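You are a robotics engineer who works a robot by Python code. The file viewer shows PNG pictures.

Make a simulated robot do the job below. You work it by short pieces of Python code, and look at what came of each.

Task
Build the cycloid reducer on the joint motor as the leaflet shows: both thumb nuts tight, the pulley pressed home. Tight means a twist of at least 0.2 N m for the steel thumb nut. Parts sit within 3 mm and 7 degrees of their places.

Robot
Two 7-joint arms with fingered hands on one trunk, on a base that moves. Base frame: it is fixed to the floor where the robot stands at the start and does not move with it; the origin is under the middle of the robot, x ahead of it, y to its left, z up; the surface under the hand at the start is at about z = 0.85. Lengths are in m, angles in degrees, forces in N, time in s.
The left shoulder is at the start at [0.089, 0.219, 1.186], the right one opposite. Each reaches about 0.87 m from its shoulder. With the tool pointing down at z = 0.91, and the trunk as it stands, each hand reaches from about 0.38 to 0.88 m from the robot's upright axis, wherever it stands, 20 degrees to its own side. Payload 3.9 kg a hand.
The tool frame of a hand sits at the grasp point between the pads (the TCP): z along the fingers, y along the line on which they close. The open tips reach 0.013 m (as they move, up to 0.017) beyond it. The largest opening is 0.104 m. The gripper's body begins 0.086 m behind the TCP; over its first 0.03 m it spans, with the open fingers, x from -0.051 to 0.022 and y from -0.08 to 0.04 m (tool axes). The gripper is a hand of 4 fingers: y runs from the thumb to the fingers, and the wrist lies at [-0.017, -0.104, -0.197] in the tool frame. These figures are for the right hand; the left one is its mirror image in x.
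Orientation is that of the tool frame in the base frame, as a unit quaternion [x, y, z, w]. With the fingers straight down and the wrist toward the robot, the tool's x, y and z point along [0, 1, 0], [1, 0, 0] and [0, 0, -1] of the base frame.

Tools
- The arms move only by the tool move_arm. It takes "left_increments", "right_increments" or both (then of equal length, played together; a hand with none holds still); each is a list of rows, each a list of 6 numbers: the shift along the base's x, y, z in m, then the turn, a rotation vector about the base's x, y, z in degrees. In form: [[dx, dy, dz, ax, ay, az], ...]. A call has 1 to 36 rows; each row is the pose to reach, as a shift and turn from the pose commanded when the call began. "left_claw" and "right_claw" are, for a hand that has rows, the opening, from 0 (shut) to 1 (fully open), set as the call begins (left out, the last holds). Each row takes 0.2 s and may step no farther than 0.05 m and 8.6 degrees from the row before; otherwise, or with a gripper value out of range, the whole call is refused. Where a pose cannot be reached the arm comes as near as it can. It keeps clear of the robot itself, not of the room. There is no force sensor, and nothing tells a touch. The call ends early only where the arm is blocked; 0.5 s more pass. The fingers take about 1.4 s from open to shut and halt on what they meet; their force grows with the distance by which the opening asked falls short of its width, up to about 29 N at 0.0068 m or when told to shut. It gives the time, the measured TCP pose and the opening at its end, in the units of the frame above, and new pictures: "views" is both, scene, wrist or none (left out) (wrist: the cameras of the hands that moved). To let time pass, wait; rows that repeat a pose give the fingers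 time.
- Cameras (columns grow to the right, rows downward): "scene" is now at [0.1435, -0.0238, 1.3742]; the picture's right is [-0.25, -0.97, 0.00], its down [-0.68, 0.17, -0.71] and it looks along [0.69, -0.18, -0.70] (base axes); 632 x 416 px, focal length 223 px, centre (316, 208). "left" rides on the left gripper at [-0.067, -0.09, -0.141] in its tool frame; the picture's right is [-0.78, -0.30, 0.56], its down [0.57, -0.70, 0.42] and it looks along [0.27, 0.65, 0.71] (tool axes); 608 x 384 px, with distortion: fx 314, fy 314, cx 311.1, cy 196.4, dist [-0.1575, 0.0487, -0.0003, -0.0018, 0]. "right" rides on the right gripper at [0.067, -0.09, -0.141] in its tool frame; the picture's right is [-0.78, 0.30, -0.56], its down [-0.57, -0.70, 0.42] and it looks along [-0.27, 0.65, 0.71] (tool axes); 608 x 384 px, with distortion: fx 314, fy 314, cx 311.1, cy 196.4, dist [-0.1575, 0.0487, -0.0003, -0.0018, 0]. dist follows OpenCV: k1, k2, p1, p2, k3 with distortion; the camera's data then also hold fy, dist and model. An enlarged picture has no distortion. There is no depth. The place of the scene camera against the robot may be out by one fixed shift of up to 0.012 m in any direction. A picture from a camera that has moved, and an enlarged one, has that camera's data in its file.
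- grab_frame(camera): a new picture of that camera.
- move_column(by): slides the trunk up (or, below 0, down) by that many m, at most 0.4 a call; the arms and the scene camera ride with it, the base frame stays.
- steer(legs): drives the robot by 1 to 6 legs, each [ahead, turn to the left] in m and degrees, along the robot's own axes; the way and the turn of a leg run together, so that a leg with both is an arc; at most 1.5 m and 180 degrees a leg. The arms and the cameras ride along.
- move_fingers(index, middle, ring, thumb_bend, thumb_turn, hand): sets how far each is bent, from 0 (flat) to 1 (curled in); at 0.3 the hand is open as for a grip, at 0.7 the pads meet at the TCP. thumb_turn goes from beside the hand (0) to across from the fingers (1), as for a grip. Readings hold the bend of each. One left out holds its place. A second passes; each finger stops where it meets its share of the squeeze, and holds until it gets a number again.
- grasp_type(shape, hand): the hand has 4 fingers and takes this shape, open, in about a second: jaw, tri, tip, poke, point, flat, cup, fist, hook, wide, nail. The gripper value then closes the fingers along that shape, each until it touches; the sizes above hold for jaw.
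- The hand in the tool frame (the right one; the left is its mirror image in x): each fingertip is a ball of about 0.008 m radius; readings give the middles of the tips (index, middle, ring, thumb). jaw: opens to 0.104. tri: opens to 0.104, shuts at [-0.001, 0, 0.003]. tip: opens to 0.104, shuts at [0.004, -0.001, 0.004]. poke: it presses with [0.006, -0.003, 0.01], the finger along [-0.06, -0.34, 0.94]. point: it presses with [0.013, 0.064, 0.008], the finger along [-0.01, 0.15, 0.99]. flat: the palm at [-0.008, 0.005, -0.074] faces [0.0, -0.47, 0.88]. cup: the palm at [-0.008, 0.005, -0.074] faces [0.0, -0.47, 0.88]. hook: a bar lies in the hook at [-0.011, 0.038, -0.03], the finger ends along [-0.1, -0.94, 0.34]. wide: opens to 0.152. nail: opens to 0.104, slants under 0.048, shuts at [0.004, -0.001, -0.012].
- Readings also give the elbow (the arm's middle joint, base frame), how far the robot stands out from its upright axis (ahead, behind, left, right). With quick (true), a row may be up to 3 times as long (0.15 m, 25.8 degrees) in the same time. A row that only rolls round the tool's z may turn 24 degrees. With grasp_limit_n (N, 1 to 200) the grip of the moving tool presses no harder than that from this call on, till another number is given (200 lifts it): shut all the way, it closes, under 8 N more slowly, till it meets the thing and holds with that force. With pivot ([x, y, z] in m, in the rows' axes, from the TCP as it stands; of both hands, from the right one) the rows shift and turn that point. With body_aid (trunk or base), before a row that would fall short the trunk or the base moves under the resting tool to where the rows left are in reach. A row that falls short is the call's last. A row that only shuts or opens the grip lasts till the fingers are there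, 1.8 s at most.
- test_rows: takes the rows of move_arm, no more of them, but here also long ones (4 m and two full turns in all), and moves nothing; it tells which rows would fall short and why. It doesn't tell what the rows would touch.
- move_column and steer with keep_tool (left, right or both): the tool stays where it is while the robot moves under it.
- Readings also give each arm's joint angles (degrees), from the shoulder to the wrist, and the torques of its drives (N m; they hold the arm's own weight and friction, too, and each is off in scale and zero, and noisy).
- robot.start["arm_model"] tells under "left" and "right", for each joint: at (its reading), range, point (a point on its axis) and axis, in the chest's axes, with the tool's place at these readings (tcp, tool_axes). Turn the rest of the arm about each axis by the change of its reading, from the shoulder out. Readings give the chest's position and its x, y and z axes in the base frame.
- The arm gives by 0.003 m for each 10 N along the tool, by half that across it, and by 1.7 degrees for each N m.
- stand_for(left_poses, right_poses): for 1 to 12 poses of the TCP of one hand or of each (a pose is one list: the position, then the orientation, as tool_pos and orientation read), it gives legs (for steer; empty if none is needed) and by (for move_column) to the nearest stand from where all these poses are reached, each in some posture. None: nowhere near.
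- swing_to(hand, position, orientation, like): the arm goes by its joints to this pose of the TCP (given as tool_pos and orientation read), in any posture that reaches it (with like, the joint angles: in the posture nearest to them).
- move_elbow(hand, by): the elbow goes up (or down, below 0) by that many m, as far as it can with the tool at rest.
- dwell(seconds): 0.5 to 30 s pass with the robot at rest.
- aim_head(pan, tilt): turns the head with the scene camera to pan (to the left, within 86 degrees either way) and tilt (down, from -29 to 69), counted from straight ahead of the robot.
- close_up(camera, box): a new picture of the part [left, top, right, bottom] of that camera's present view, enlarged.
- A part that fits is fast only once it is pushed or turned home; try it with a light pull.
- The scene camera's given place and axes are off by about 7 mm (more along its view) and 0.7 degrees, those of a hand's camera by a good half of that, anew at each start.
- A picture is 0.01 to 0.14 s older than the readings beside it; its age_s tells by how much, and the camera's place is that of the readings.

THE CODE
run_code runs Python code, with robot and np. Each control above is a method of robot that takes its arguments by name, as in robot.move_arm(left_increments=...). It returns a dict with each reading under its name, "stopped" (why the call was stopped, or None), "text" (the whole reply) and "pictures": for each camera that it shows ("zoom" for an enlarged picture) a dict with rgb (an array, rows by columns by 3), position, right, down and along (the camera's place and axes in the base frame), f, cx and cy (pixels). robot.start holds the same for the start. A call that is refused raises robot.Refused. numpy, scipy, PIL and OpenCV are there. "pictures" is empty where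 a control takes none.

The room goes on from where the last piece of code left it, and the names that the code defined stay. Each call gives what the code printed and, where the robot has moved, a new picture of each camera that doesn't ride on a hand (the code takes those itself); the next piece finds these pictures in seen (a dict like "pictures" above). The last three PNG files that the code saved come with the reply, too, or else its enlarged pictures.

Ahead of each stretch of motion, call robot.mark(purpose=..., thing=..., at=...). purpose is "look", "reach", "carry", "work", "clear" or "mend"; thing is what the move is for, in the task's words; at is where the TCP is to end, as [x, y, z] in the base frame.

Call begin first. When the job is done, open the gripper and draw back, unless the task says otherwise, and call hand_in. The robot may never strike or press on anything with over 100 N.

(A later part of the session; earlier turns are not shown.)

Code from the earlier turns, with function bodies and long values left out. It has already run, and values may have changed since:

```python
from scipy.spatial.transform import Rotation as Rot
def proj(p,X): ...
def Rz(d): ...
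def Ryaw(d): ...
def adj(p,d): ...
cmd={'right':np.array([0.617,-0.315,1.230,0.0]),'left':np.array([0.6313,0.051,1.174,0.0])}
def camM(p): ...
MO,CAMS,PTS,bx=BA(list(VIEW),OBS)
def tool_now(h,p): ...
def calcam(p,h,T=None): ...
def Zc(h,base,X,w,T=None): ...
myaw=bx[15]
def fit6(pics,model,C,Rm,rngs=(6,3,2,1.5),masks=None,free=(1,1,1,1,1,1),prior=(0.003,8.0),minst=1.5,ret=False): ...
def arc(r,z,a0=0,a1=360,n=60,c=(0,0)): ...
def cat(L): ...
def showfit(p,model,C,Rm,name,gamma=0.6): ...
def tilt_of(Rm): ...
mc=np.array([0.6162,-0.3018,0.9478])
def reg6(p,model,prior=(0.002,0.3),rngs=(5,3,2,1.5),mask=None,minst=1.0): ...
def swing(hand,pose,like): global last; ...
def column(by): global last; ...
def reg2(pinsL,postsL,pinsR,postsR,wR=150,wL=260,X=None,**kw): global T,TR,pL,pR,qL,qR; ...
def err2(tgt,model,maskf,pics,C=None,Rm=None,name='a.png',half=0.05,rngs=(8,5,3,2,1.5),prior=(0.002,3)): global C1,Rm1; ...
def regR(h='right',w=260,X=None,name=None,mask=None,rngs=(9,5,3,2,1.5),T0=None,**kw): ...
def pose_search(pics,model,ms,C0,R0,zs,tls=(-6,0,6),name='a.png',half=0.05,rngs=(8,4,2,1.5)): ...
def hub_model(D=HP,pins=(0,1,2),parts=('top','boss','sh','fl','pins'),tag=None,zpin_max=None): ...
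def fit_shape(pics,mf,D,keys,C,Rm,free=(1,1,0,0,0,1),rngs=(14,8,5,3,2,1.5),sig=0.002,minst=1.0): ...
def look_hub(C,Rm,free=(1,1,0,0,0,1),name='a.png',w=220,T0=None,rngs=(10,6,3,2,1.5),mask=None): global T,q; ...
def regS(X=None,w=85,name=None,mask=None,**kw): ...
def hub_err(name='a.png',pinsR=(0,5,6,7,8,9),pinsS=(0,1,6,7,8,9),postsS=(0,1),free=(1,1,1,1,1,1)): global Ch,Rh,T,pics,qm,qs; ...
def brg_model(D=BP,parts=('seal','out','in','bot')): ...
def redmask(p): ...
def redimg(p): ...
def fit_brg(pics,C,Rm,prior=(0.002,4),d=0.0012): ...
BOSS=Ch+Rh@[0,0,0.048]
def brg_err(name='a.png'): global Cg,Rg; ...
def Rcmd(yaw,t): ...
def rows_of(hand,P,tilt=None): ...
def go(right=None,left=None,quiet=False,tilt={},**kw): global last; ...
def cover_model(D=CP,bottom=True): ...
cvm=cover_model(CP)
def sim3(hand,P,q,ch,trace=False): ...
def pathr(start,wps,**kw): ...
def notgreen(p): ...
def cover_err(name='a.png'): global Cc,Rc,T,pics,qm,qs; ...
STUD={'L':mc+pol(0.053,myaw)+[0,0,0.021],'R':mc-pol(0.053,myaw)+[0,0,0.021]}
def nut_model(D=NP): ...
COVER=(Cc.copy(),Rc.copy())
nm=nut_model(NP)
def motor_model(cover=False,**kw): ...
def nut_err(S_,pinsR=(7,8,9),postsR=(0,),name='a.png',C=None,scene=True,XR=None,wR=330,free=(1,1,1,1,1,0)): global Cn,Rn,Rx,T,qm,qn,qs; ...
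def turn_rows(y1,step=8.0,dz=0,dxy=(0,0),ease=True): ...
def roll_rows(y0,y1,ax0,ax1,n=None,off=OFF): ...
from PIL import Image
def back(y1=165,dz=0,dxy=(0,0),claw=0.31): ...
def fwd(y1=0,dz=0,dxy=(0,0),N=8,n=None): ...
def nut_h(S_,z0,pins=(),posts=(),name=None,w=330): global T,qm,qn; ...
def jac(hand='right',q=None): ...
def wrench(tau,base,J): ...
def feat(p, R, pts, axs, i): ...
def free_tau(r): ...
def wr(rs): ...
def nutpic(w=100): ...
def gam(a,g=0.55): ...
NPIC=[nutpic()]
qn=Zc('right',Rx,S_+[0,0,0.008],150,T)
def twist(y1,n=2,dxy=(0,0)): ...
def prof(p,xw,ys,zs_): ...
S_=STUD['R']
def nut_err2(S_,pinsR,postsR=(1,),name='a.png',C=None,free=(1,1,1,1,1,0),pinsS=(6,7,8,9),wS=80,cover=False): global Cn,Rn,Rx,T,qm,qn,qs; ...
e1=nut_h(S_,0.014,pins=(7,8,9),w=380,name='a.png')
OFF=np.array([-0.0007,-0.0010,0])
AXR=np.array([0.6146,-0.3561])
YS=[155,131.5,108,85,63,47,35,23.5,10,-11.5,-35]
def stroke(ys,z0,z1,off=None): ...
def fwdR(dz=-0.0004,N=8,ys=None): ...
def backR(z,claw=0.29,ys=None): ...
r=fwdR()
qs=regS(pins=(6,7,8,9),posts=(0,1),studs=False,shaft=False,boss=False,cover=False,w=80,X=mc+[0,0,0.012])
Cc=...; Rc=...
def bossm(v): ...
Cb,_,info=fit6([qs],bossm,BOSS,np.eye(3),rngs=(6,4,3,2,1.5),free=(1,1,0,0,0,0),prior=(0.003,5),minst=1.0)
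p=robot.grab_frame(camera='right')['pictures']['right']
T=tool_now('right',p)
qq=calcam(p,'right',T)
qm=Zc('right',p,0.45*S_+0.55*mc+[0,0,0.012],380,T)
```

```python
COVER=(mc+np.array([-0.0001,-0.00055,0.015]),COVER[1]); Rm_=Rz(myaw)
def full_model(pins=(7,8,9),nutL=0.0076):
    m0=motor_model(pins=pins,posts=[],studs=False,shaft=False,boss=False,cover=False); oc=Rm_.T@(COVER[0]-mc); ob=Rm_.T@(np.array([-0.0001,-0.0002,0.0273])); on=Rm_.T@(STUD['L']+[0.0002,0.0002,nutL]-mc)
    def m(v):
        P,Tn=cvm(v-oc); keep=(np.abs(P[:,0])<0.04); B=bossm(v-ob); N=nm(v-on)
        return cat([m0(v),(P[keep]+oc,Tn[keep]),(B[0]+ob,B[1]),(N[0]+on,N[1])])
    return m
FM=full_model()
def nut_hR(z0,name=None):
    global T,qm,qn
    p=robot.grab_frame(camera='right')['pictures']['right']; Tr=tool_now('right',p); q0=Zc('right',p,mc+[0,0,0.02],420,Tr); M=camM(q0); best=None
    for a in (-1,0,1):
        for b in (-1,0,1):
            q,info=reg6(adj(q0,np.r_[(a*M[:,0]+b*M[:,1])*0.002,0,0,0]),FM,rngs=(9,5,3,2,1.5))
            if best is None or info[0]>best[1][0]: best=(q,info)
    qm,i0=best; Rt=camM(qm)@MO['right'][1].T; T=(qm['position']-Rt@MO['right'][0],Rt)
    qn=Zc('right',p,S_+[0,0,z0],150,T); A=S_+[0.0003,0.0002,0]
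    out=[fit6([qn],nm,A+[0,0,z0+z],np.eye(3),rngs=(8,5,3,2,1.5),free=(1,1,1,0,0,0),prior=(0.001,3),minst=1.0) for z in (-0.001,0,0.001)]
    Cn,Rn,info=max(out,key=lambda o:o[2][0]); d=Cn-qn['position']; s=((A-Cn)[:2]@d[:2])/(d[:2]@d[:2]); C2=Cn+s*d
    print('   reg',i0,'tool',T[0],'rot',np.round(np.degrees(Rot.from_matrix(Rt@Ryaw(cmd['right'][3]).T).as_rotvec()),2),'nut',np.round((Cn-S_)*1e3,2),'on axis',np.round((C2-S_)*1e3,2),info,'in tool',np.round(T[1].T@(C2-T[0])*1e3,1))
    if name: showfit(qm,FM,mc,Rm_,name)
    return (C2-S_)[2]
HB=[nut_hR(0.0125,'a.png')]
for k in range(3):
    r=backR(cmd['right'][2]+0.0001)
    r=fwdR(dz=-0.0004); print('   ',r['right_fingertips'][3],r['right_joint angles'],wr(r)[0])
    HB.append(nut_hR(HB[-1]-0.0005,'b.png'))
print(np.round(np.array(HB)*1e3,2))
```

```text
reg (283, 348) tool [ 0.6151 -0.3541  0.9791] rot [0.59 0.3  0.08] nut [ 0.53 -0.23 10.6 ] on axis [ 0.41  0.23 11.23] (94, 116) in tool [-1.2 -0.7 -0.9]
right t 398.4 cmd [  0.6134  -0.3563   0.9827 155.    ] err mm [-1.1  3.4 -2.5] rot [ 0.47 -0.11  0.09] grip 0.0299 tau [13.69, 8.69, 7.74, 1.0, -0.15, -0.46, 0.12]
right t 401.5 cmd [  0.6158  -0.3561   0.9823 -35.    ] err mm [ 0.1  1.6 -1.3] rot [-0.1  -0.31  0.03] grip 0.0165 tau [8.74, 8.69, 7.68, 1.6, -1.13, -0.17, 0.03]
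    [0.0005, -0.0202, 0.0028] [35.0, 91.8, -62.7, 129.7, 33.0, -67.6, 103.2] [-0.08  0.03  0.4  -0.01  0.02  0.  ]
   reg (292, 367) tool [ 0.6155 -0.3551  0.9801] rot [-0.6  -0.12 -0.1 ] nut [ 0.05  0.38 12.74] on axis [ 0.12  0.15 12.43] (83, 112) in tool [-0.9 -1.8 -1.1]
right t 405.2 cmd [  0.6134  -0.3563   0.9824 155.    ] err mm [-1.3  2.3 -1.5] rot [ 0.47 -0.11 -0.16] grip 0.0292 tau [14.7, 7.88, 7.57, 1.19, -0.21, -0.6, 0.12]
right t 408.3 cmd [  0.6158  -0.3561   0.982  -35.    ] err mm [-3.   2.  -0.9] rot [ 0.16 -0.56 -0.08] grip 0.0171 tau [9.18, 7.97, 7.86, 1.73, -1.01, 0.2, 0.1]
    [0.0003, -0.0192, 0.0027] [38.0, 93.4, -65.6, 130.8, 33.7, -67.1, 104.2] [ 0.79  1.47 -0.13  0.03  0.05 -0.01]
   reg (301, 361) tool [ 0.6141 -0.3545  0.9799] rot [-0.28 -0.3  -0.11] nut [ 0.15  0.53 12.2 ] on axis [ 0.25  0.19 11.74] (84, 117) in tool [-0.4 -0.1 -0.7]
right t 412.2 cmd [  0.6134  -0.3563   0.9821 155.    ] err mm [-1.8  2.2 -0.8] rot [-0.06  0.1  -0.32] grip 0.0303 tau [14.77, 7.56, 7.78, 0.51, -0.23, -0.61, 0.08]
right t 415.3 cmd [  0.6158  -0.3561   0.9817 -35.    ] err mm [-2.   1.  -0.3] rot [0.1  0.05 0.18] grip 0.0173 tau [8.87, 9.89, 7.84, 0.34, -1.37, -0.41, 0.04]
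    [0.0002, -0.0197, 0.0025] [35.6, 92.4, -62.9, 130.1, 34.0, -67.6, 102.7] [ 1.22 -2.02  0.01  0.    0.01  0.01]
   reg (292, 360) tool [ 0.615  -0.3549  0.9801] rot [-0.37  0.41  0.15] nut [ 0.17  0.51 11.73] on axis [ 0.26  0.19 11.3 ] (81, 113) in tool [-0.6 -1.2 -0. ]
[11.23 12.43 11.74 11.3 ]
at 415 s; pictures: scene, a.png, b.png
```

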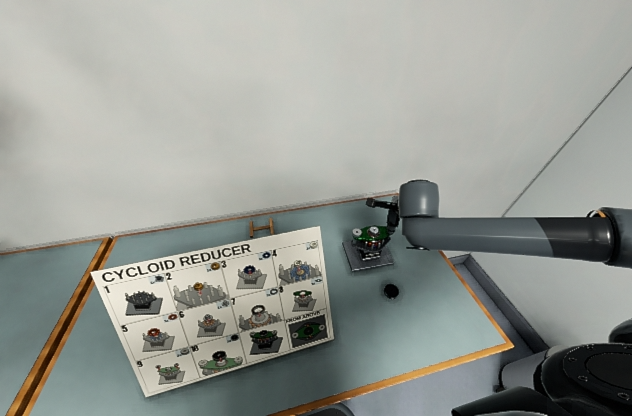

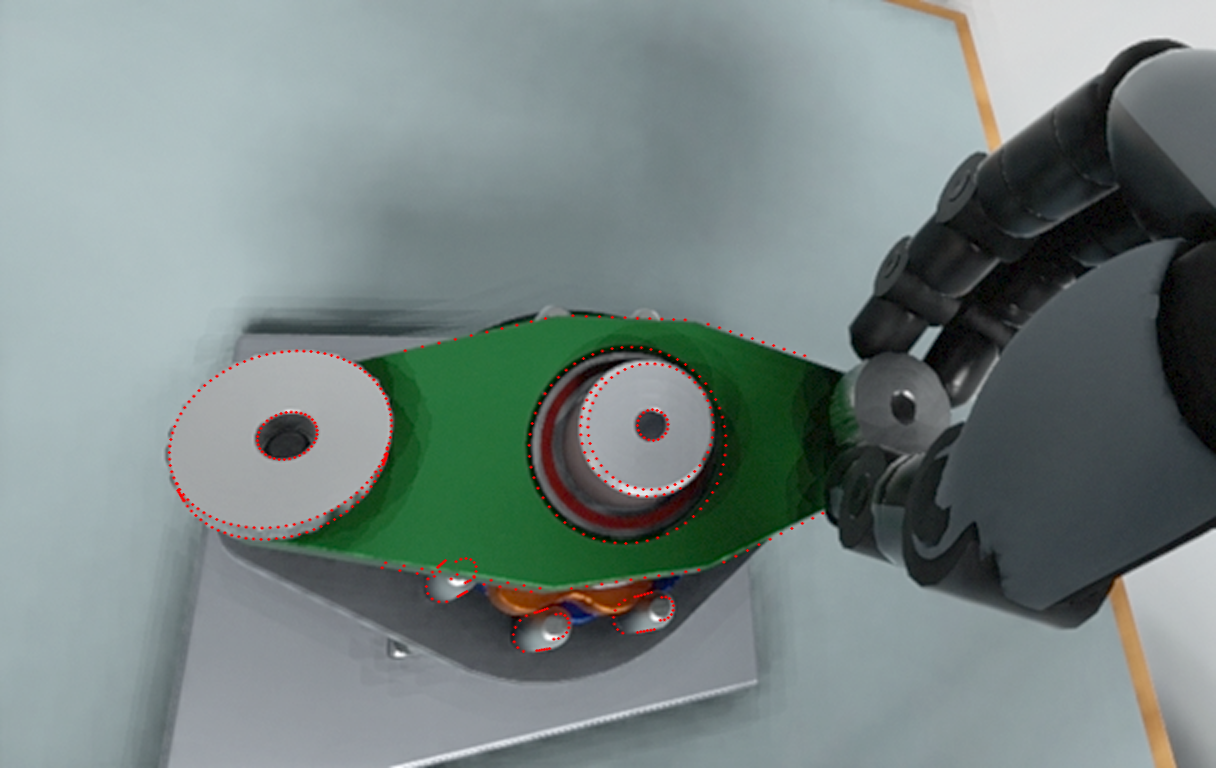

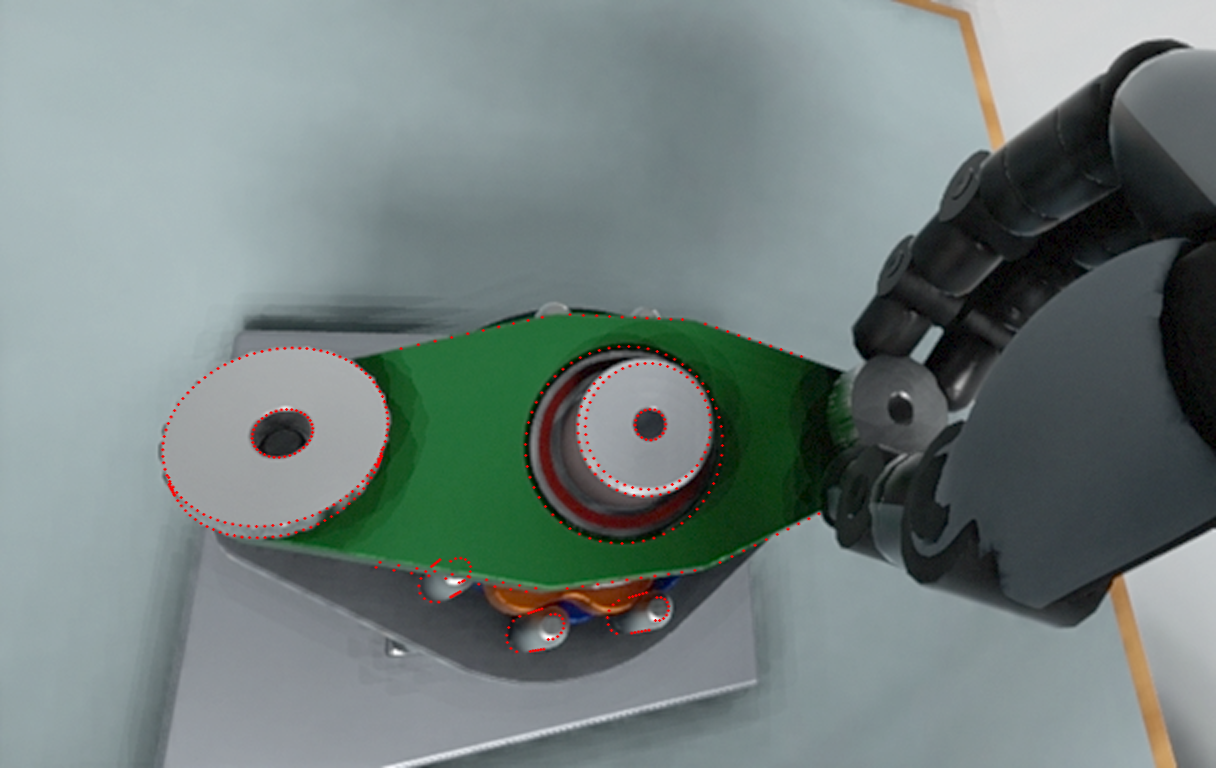

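```python
for k in range(6):
    r=backR(cmd['right'][2]+0.0001); qb=r['right_joint angles']
    r=fwdR(dz=-0.00035); W=wr(r)[0]; print('   ',r['right_fingertips'][3],qb,r['right_joint angles'],W)
    HB.append(nut_hR(HB[-1]-0.0005,'b.png'))
    if r['stopped'] or W[5]<-0.16 or HB[-1]<0.0080: break
print(np.round(np.array(HB)*1e3,2))
```

```text
right t 418.8 cmd [  0.6134  -0.3563   0.9818 155.    ] err mm [-0.9  1.2 -0.6] rot [ 0.28 -0.23 -0.16] grip 0.0301 tau [14.38, 8.0, 7.48, 1.06, -0.22, -0.63, 0.07]
right t 422.5 cmd [  0.6158  -0.3561   0.9815 -35.    ] err mm [-0.9  2.  -1.2] rot [-0.16  0.31  0.18] grip 0.0178 tau [10.34, 8.68, 9.5, 1.9, -1.63, 0.07, 0.12]
    [-0.0003, -0.0202, 0.0025] [60.0, 67.9, -64.0, 81.4, 115.8, -104.8, -127.9] [34.5, 92.0, -60.9, 130.2, 34.6, -68.8, 101.9] [ 0.46  0.79  3.34 -0.02  0.02 -0.04]
   reg (299, 365) tool [ 0.6146 -0.3547  0.9804] rot [-1.16  0.42 -0.11] nut [ 0.07  0.08 11.08] on axis [ 0.06  0.14 11.15] (82, 101) in tool [-0.7 -0.8  0.4]
right t 426.8 cmd [  0.6134  -0.3563   0.9816 155.    ] err mm [-1.9  2.4 -3. ] rot [ 0.23  0.28 -0.16] grip 0.0293 tau [13.58, 9.02, 7.69, 1.41, -0.2, -0.44, 0.08]
right t 430.2 cmd [  0.6158  -0.3561   0.9812 -35.    ] err mm [-1.1  2.  -1.6] rot [-0.15 -0.21  0.03] grip 0.015 tau [9.72, 8.73, 8.99, 2.31, -1.62, 0.53, 0.28]
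    [-0.0004, -0.0191, 0.0027] [57.5, 66.4, -60.3, 80.7, 113.7, -106.6, -127.1] [35.0, 92.3, -61.5, 130.3, 34.3, -68.3, 102.3] [ 2.53  2.08  1.32  0.02 -0.03 -0.1 ]
   reg (298, 370) tool [ 0.6153 -0.3552  0.9789] rot [-0.89  0.12 -0.07] nut [ 0.07  0.26 10.6 ] on axis [ 0.1   0.15 10.46] (91, 107) in tool [-0.7 -1.7 -0.3]
right t 433.9 cmd [  0.6134  -0.3563   0.9813 155.    ] err mm [-1.3  0.3 -0.6] rot [ 0.12 -0.19 -0.16] grip 0.0295 tau [14.43, 7.99, 7.53, 1.25, -0.2, -0.6, 0.06]
right t 437.4 cmd [  0.6158  -0.3561   0.981  -35.    ] err mm [-1.   2.7 -0.6] rot [ 0.11 -0.2  -0.13] grip 0.0159 tau [9.12, 7.67, 8.63, 2.18, -1.32, 0.74, 0.26]
    [0.0002, -0.019, 0.003] [56.2, 66.1, -58.8, 80.8, 112.6, -106.8, -127.2] [36.5, 92.5, -63.6, 130.4, 33.9, -67.9, 103.4] [ 3.34  2.84 -0.98  0.03  0.   -0.05]
   reg (286, 362) tool [ 0.615  -0.3537  0.9795] rot [-0.33  0.03 -0.14] nut [ 0.42 -0.28  9.08] on axis [0.29 0.2  9.72] (92, 111) in tool [-1.5 -0.5  1. ]
right t 440.9 cmd [  0.6134  -0.3563   0.9811 155.    ] err mm [ 1.7  2.7 -1.4] rot [ 0.28 -0.23 -0.  ] grip 0.0293 tau [13.44, 8.37, 7.37, 0.58, -0.19, -0.58, 0.11]
right t 444.2 cmd [  0.6158  -0.3561   0.9807 -35.    ] err mm [-2.   2.2 -0.7] rot [ 0.06 -0.36 -0.13] grip 0.0165 tau [8.14, 9.04, 7.06, 1.78, -0.85, -0.46, -0.1]
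    [0.0006, -0.0194, 0.0027] [58.7, 67.3, -62.1, 81.4, 114.7, -105.4, -127.6] [34.6, 91.9, -61.5, 130.0, 33.8, -68.2, 102.6] [-2.73 -0.57  0.79 -0.    0.03  0.05]
   reg (295, 358) tool [ 0.6154 -0.3546  0.9789] rot [-0.64  0.03 -0.2 ] nut [0.18 0.02 9.15] on axis [0.14 0.16 9.34] (87, 101) in tool [-1.2 -1.3  0.8]
right t 447.9 cmd [  0.6134  -0.3563   0.9808 155.    ] err mm [-0.7  2.2 -0.5] rot [ 0.22 -0.13 -0.16] grip 0.03 tau [14.52, 8.04, 7.43, 1.28, -0.17, -0.59, 0.09]
right t 451.0 cmd [  0.6158  -0.3561   0.9805 -35.    ] err mm [-1.6  2.2 -1.2] rot [ 0.36 -0.2  -0.13] grip 0.0174 tau [9.04, 7.71, 7.23, 2.04, -0.91, 0.3, 0.09]
    [0.0002, -0.0196, 0.0035] [57.6, 66.9, -60.4, 81.3, 113.9, -106.3, -127.1] [35.6, 92.6, -62.6, 130.3, 34.3, -67.6, 102.9] [ 0.27  2.06 -1.06  0.01  0.03  0.01]
   reg (272, 338) tool [ 0.6146 -0.3551  0.9767] rot [0.96 0.44 0.06] nut [ 0.57 -0.32  6.23] on axis [0.41 0.23 7.02] (90, 114) in tool [-0.1 -0.8  0.9]
[11.23 12.43 11.74 11.3  11.15 10.46  9.72  9.34  7.02]
at 451 s; pictures: scene, b.png
```

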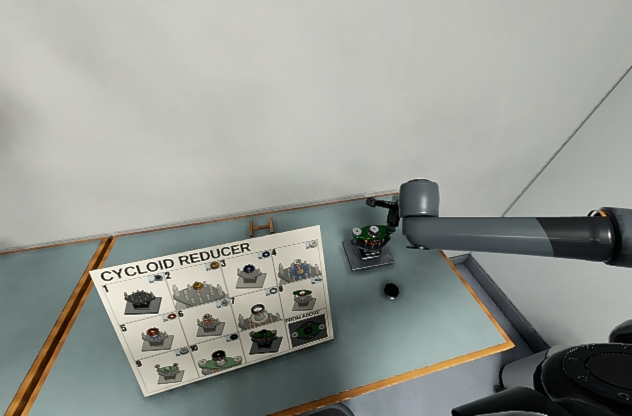

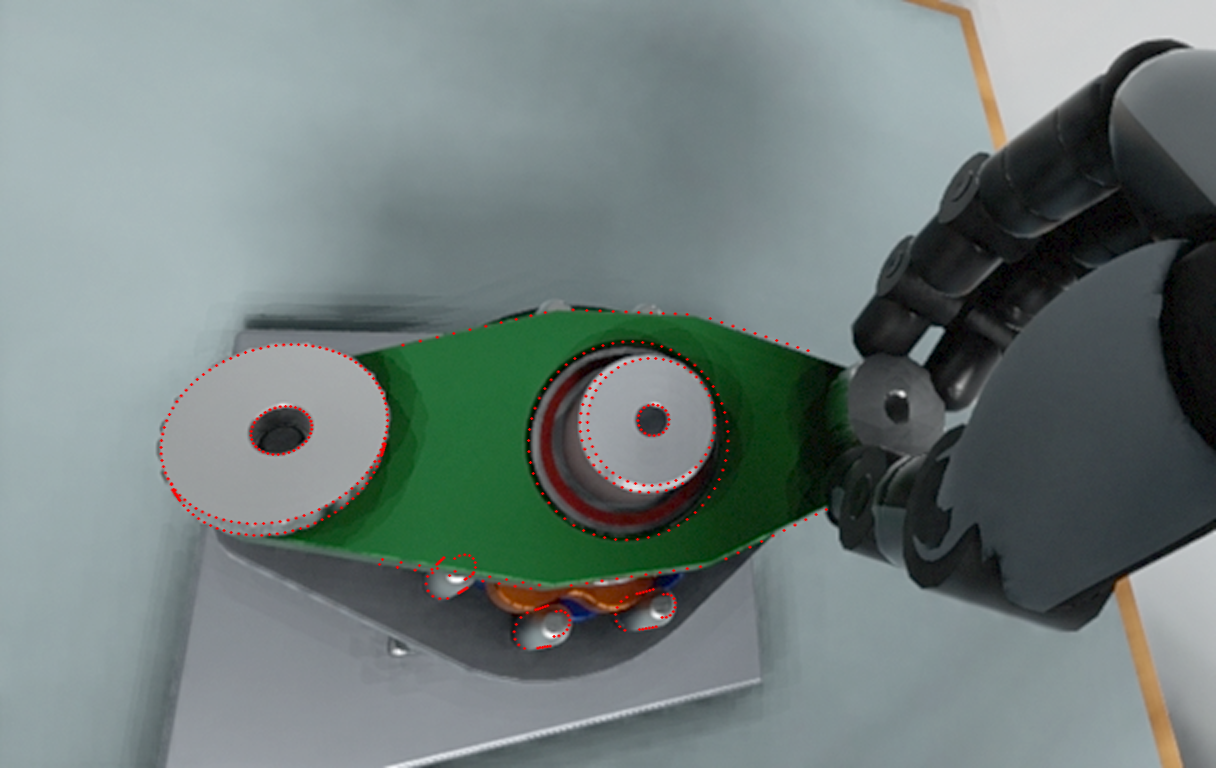

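```python
r=backR(cmd['right'][2]-0.0001)
r=fwdR(dz=-0.0002); W=wr(r)[0]; print('   ',r['right_fingertips'][3],r['right_joint angles'],W)
HB[-1]=0.0088; HB.append(nut_hR(0.0083,'b.png'))
r=backR(cmd['right'][2]-0.0001)
r=fwdR(dz=-0.0001,N=10,ys=YS[1:6]); W=wr(r)[0]; print('   ',r['right_fingertips'],r['right_joint angles'],W)
e=nut_err2(S_,pinsR=(6,7,8,9),cover=True,C=S_+[0,0,0.008],free=(1,1,1,0,0,0))
```

```text
right t 454.7 cmd [  0.6134  -0.3563   0.9804 155.    ] err mm [-0.8  1.4 -1.1] rot [ 0.12 -0.19 -0.16] grip 0.0312 tau [14.05, 7.67, 7.4, 1.19, -0.2, -0.63, 0.08]
right t 457.8 cmd [  0.6158  -0.3561   0.9802 -35.    ] err mm [-1.2  1.2 -0.1] rot [ 0.2   0.11 -0.13] grip 0.0185 tau [9.79, 8.67, 9.36, 1.49, -1.68, 0.13, 0.27]
    [-0.0016, -0.0214, 0.0031] [39.5, 93.4, -66.6, 130.4, 34.9, -67.2, 103.5] [ 1.8   1.02  2.32 -0.01 -0.02 -0.13]
   reg (299, 364) tool [ 0.615  -0.355   0.9784] rot [-0.78  0.15 -0.28] nut [ 0.05 -0.01  8.62] on axis [0.01 0.12 8.8 ] (85, 102) in tool [-0.7 -1.4  0.8]
right t 461.7 cmd [  0.6134  -0.3563   0.9801 155.    ] err mm [-1.2  2.5 -0.8] rot [ 0.13  0.22 -0.07] grip 0.03 tau [14.71, 8.0, 7.43, 0.69, -0.2, -0.67, 0.08]
right t 464.2 cmd [ 0.6148 -0.3549  0.98   47.    ] err mm [ 2.4 -3.  -0.6] rot [0.   0.   0.04] grip 0.0175 tau [7.85, 7.19, 7.09, 2.7, 0.6, 0.04, 0.37]
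    [[0.0078, 0.0178, 0.0037], [-0.0113, 0.0107, 0.002], [-0.0309, -0.0059, -0.0634], [-0.0039, -0.0177, 0.0019]] [45.0, 98.8, -64.5, 114.6, 112.7, -32.7, -32.9] [-3.36  5.   -1.17 -0.02  0.01 -0.12]
reg right (275, 320) tool [ 0.6177 -0.3567  0.9778] vs read [ 0.8  0.5 -1.4] vs cmd [ 2.9 -1.8 -2.1] rot [-0.33  0.19 -0.07]
reg scene (320, 370) [ 2.9  4.9 -6.5]
nut top - stud top [0.42 0.25 8.19] collar bottom [ 0.42  0.25 -5.81] [0. 0.] (217, 275) in tool [ 0.0041 -0.0011  0.0008]
at 464 s; pictures: scene, b.png, a.png
```

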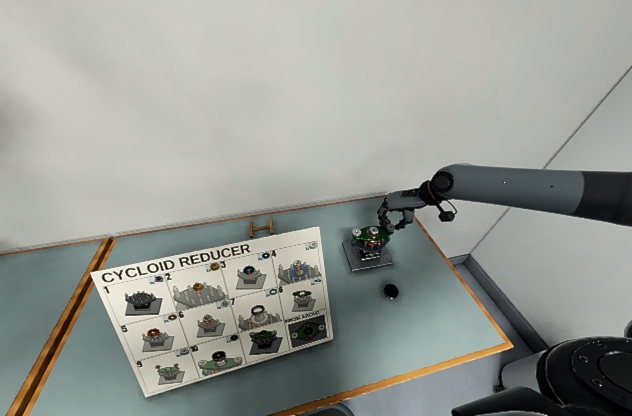

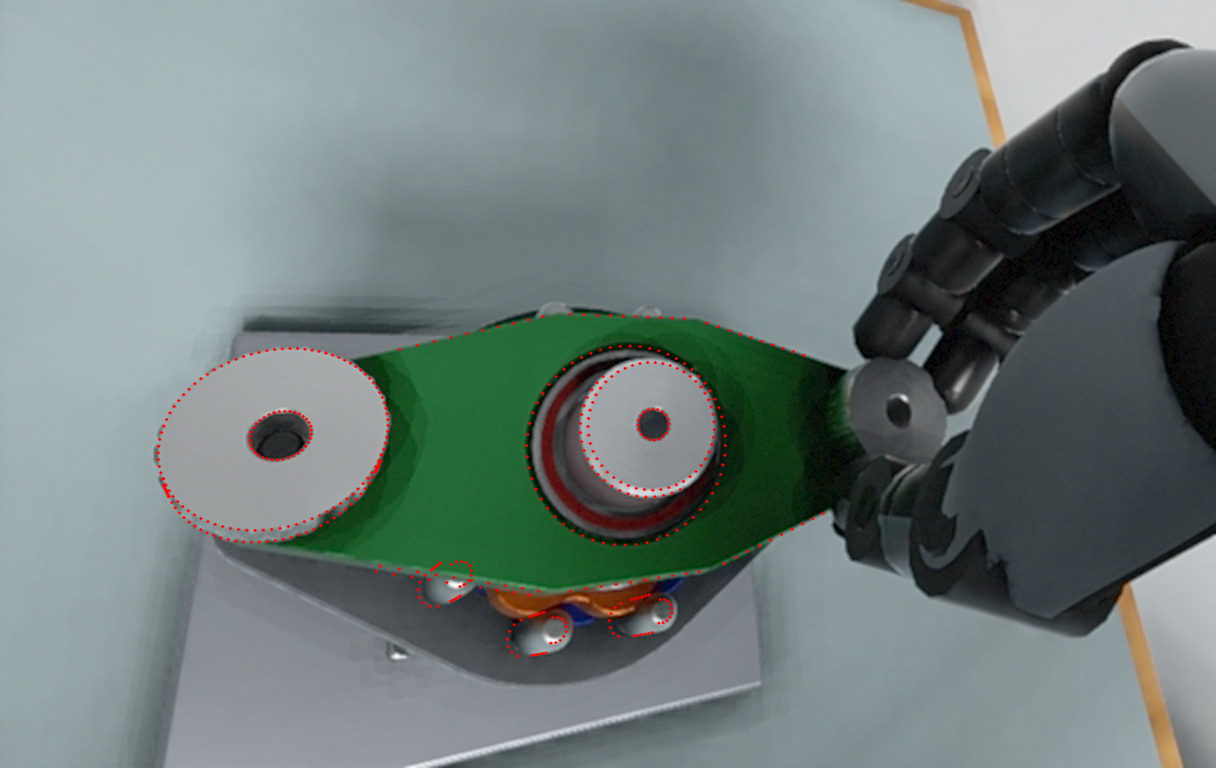

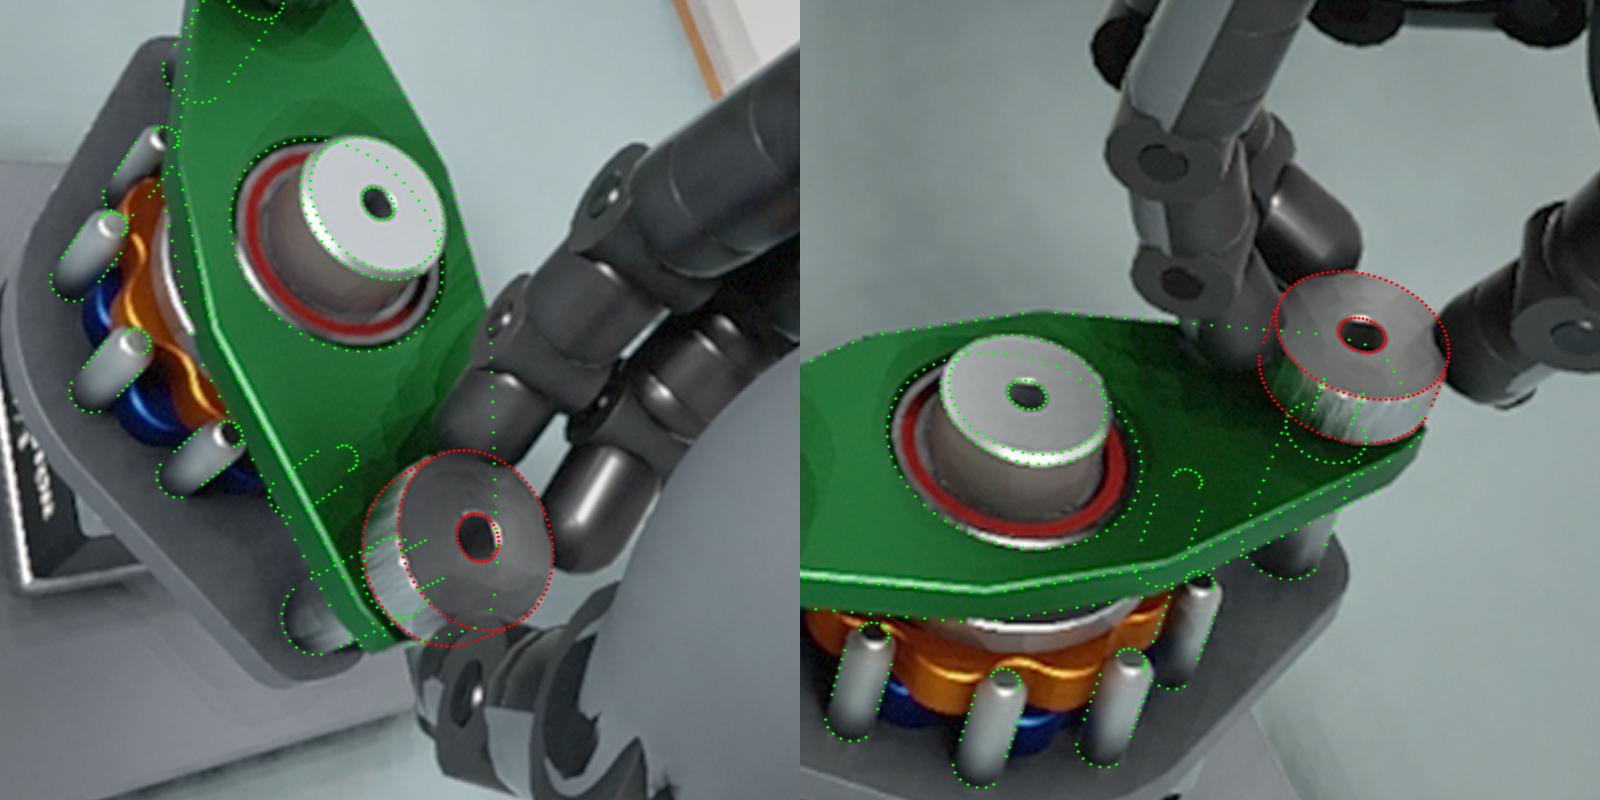

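```python
out=[fit6([qm,qs],nm,STUD['L']+[0,0,0.0076+z],np.eye(3),rngs=(8,5,3,2,1.5),free=(1,1,1,0,0,0),prior=(0.002,3),minst=1.0) for z in (-0.001,0,0.001)]
print('left nut',[(np.round((o[0]-STUD['L'])*1e3,2),o[2]) for o in out])
c=cmd['right'].copy()
first=np.r_[c[:2],0.9796,47]
r=go(right=np.vstack([first,first+[0,0,-0.0003,0],stroke([60,72],0.9793,0.9793)]),right_claw=0.29); print(*wr(r))
r=go(right=[cmd['right'].copy()],right_claw=0,grasp_limit_n=200); print(r['right_fingertips'],r['right_bend'],*wr(r))
c=cmd['right'].copy(); r=go(right=np.vstack([c,c,stroke([61,50],0.9793,0.9793)])); print(r['right_fingertips'],r['right_bend'],*wr(r))
x=robot.dwell(seconds=0.5); last=x; print(x['right_fingertips'],*wr(x))
e=nut_err2(S_,pinsR=(6,7,8,9),cover=True,C=S_+[0,0,0.008],free=(1,1,1,0,0,0))
```

```text
left nut [(array([0.28, 0.24, 7.81]), (262, 302)), (array([0.29, 0.24, 7.81]), (262, 302)), (array([0.29, 0.24, 7.81]), (261, 302))]
right t 466.7 cmd [ 0.6142 -0.3549  0.9793 72.    ] err mm [ 0.6  3.6 -1.1] rot [ 0.08 -0.24 -0.06] grip 0.0312 tau [10.45, 9.8, 8.6, -0.15, -0.05, 0.15, 0.09]
[-0.04  0.17  0.82 -0.03  0.04 -0.01] [ 0.7  -0.51  0.3  -0.07 -0.   -0.05  0.05]
right t 467.8 cmd [ 0.6142 -0.3549  0.9793 72.    ] err mm [ 0.6  3.9 -1.4] rot [ 0.08 -0.24 -0.06] grip 0.0154 tau [10.2, 10.37, 8.7, 0.04, 0.02, 0.63, -0.04]
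[[0.0076, 0.014, 0.0044], [-0.0114, 0.013, 0.004], [-0.0302, -0.0068, -0.0548], [-0.0003, -0.0207, 0.0026]] [0.65, 0.66, 0.96, 0.62, 1.0] [ 1.81  0.75 -0.2   0.03 -0.04  0.01] [ 0.54  0.08  0.42  0.09  0.07  0.46 -0.07]
right t 469.1 cmd [ 0.6147 -0.3549  0.9793 50.    ] err mm [-1.5  3.8 -2.4] rot [0.29 0.14 0.12] grip 0.0101 tau [10.09, 11.21, 9.57, -1.31, -0.69, 1.49, -0.04]
[[0.0081, 0.0124, 0.0041], [-0.0107, 0.0135, 0.004], [-0.0301, -0.0046, -0.0634], [-0.0041, -0.0197, 0.0034]] [0.67, 0.66, 1.0, 0.62, 1.0] [ 3.76 -0.6   0.75  0.03 -0.06 -0.02] [ 1.13  1.12  1.41 -0.8  -0.33  0.93 -0.1 ]
[[0.0081, 0.0124, 0.0041], [-0.0105, 0.0126, 0.0054], [-0.0301, -0.0043, -0.0638], [-0.0036, -0.0187, 0.0027]] [ 3.55 -0.09  0.77  0.02 -0.01 -0.06] [ 1.26  0.31  1.55 -0.93 -0.23  0.84 -0.02]
reg right (283, 329) tool [ 0.6132 -0.3517  0.9769] vs read [ 0.1 -0.7 -0.5] vs cmd [-1.5  3.2 -2.4] rot [0.04 0.25 0.52]
reg scene (317, 369) [ 3.2  4.7 -6.7]
nut top - stud top [0.53 0.18 8.13] collar bottom [ 0.53  0.18 -5.87] [0. 0.] (189, 230) in tool [-0.0025 -0.0019 -0.    ]
at 470 s; pictures: scene, a.png
```

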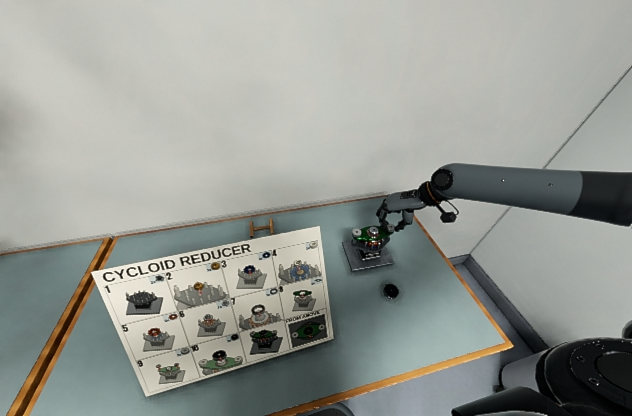

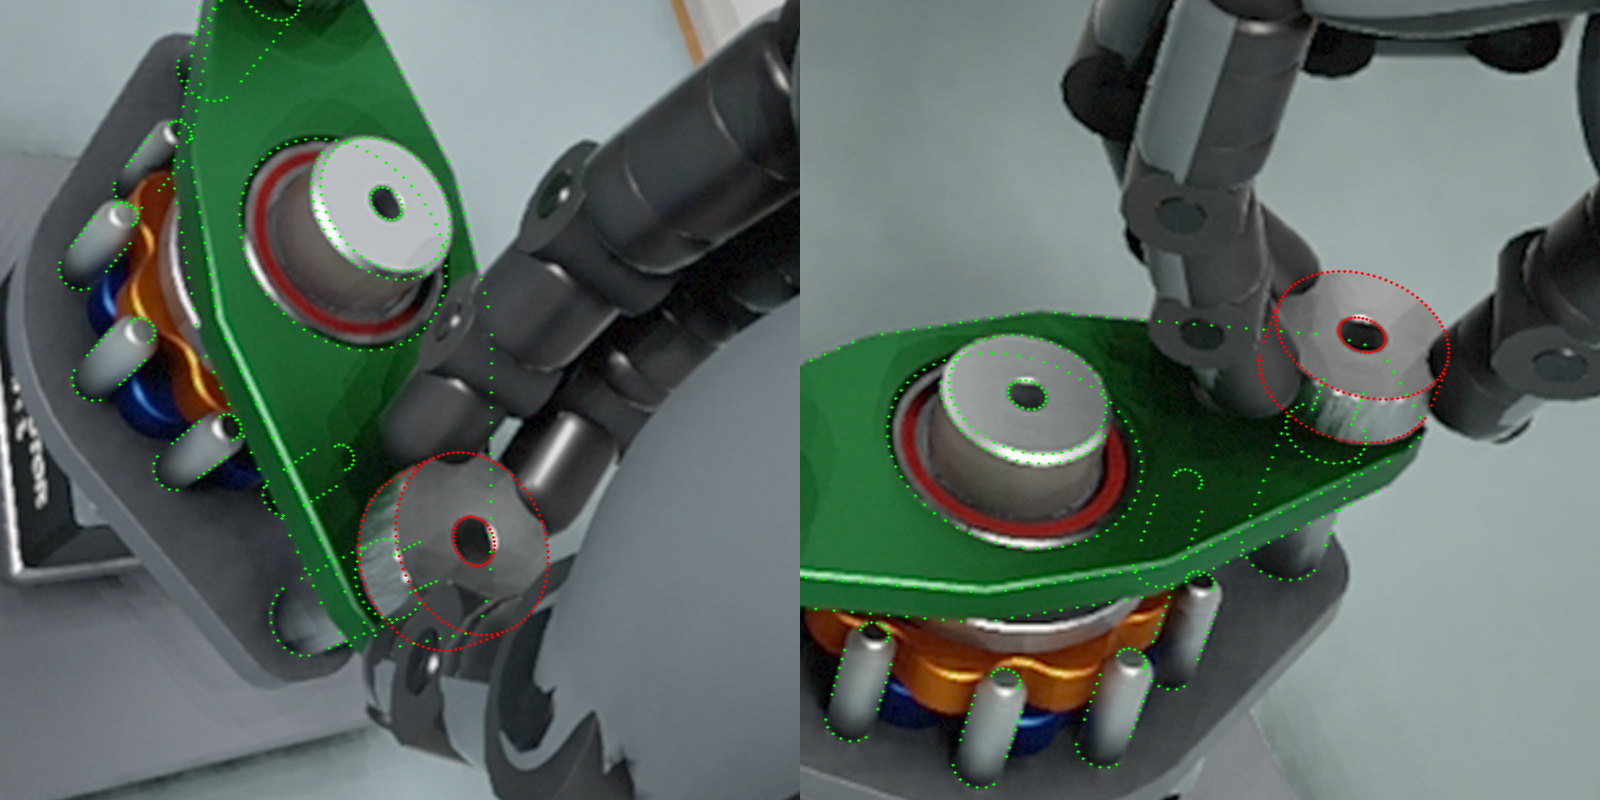

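```python
for ys in ([41,32],[24,16],[6,-4],[-14,-24]):
    r=go(right=stroke(ys,0.9793,0.9793)); W=wr(r); f=r['right_fingertips']; print('   ',f[0],f[1],f[3],*W)
    if W[0][5]<-0.2 or f[1][1]<0.009 or np.hypot(*W[0][:2])>7: break
NPIC.append(nutpic()); Image.fromarray(gam(NPIC[-1]['rgb'])).resize((1216,768),Image.BICUBIC).save('a.png')
```

```text
right t 470.4 cmd [ 0.6151 -0.355   0.9793 32.    ] err mm [-2.2  3.1 -0.8] rot [0.11 0.2  0.26] grip 0.0112 tau [8.64, 11.26, 8.37, -0.99, -0.9, 1.18, 0.23]
    [0.0081, 0.013, 0.0033] [-0.0109, 0.0132, 0.0034] [-0.0006, -0.0182, 0.0025] [ 2.15 -1.06  0.67  0.01 -0.05 -0.28] [ 0.35  1.44  0.49 -0.8  -0.26  0.4   0.17]
at 470 s; pictures: scene, a.png
```

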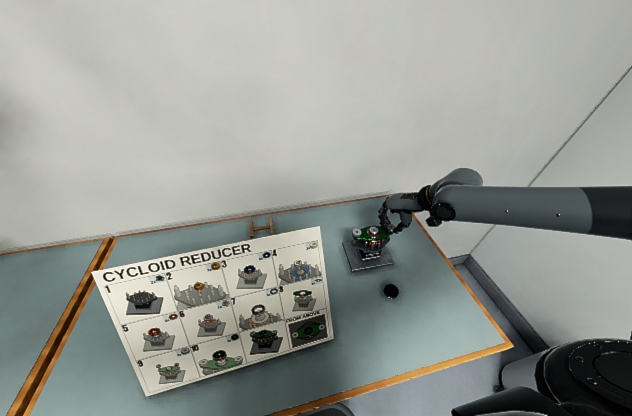

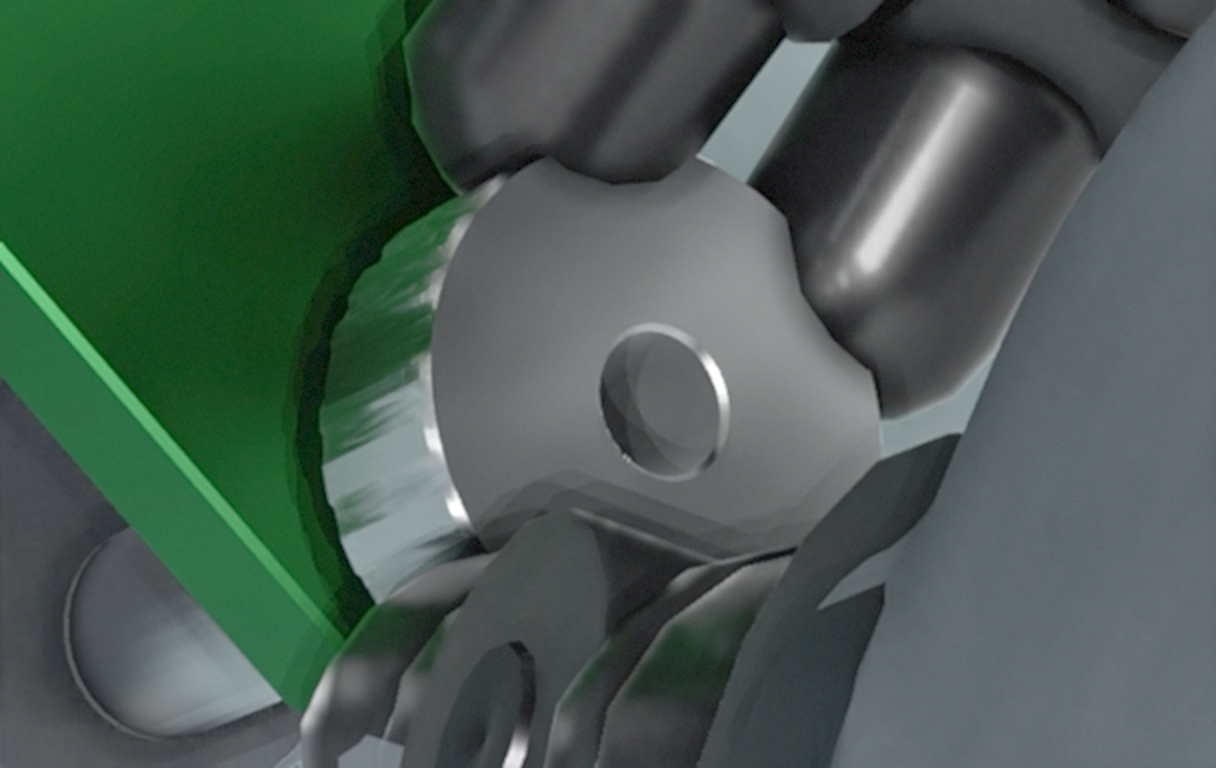

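```python
r=go(right=stroke([25,18],0.9793,0.9793)); W=wr(r); f=r['right_fingertips']; print('   ',f[0],f[1],f[3],*W)
x=robot.dwell(seconds=0.5); last=x; print(x['right_fingertips'],*wr(x)); print(*wr([r,x]))
NPIC.append(nutpic()); Image.fromarray(gam(NPIC[-1]['rgb'])).resize((1216,768),Image.BICUBIC).save('a.png')
```

```text
right t 471.2 cmd [ 0.6153 -0.3551  0.9793 18.    ] err mm [-2.2  3.2 -0.8] rot [0.13 0.19 0.14] grip 0.0112 tau [7.08, 11.72, 7.4, -0.53, -0.7, 0.29, 0.26]
    [0.0081, 0.013, 0.0033] [-0.0111, 0.0128, 0.0043] [-0.0006, -0.0182, 0.0025] [-1.35 -1.74  1.54  0.02 -0.04 -0.3 ] [-0.74  1.77 -0.27 -0.76  0.   -0.33  0.21]
[[0.0081, 0.013, 0.0033], [-0.0111, 0.0128, 0.0043], [-0.0301, -0.0043, -0.0638], [-0.0006, -0.0182, 0.0025]] [-1.42 -2.56  0.39 -0.    0.03 -0.19] [-0.11  1.19 -0.67 -1.22  0.16 -0.67  0.05]
[-1.28 -2.19  0.88  0.01 -0.   -0.25] [-0.42  1.48 -0.47 -1.04  0.08 -0.51  0.13]
at 472 s; pictures: scene, a.png
```

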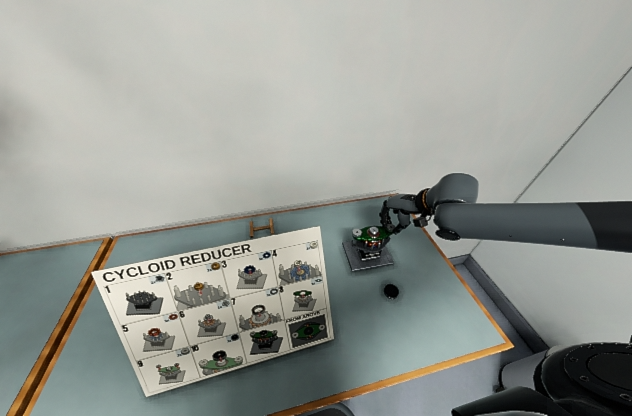

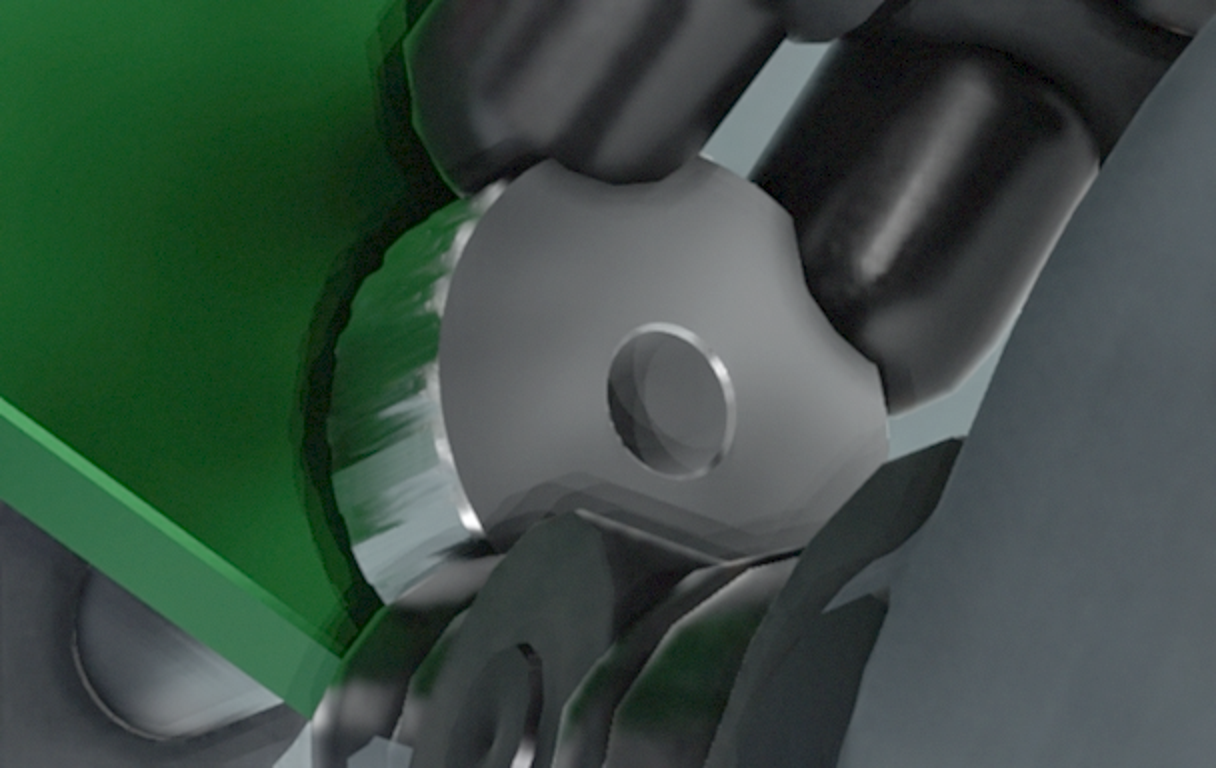

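```python
for ys in ([8,-2],[-12,-22]):
    r=go(right=stroke(ys,0.9793,0.9793)); W=wr(r); f=r['right_fingertips']; print('   ',f[0],f[1],f[3],*W)
    if W[0][5]<-0.4 or f[1][1]<0.009 or np.hypot(*W[0][:2])>7: break
x=robot.dwell(seconds=0.5); last=x; print(x['right_fingertips'],*wr(x)); print(*wr([r,x]))
NPIC.append(nutpic()); Image.fromarray(gam(NPIC[-1]['rgb'])).resize((1216,768),Image.BICUBIC).save('a.png')
```

```text
right t 472.6 cmd [ 0.6156 -0.3554  0.9793 -2.    ] err mm [-0.3  3.9 -1. ] rot [ 0.08 -0.08  0.46] grip 0.0117 tau [7.46, 11.51, 7.91, -1.62, -0.81, -0.49, 0.23]
    [0.0081, 0.013, 0.0033] [-0.0111, 0.0128, 0.0043] [-0.0001, -0.0197, 0.0021] [ 2.4  -3.44 -0.7   0.02  0.01 -0.34] [-0.23  1.65  0.32 -2.58  0.   -0.79  0.19]
right t 473.4 cmd [  0.6158  -0.3558   0.9793 -22.    ] err mm [-0.5  2.9 -1.7] rot [ 0.03 -0.25  0.65] grip 0.0118 tau [8.14, 11.66, 7.8, -1.29, -1.06, -1.12, 0.3]
    [0.0081, 0.0115, 0.0036] [-0.0111, 0.0128, 0.0043] [-0.0008, -0.0192, 0.0032] [ 0.81 -4.4   1.05  0.    0.02 -0.44] [ 0.21  2.4   0.25 -2.7  -0.05 -1.15  0.26]
[[0.0081, 0.0115, 0.0036], [-0.0111, 0.0128, 0.0043], [-0.0301, -0.0043, -0.0638], [-0.0008, -0.0192, 0.0032]] [ 0.34 -4.79  0.47  0.01  0.01 -0.41] [-0.23  2.63 -0.28 -2.74  0.03 -1.23  0.21]
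[ 0.58 -4.62  0.73  0.01  0.01 -0.43] [-0.04  2.52 -0.02 -2.73 -0.01 -1.2   0.23]
at 474 s; pictures: scene, a.png
```

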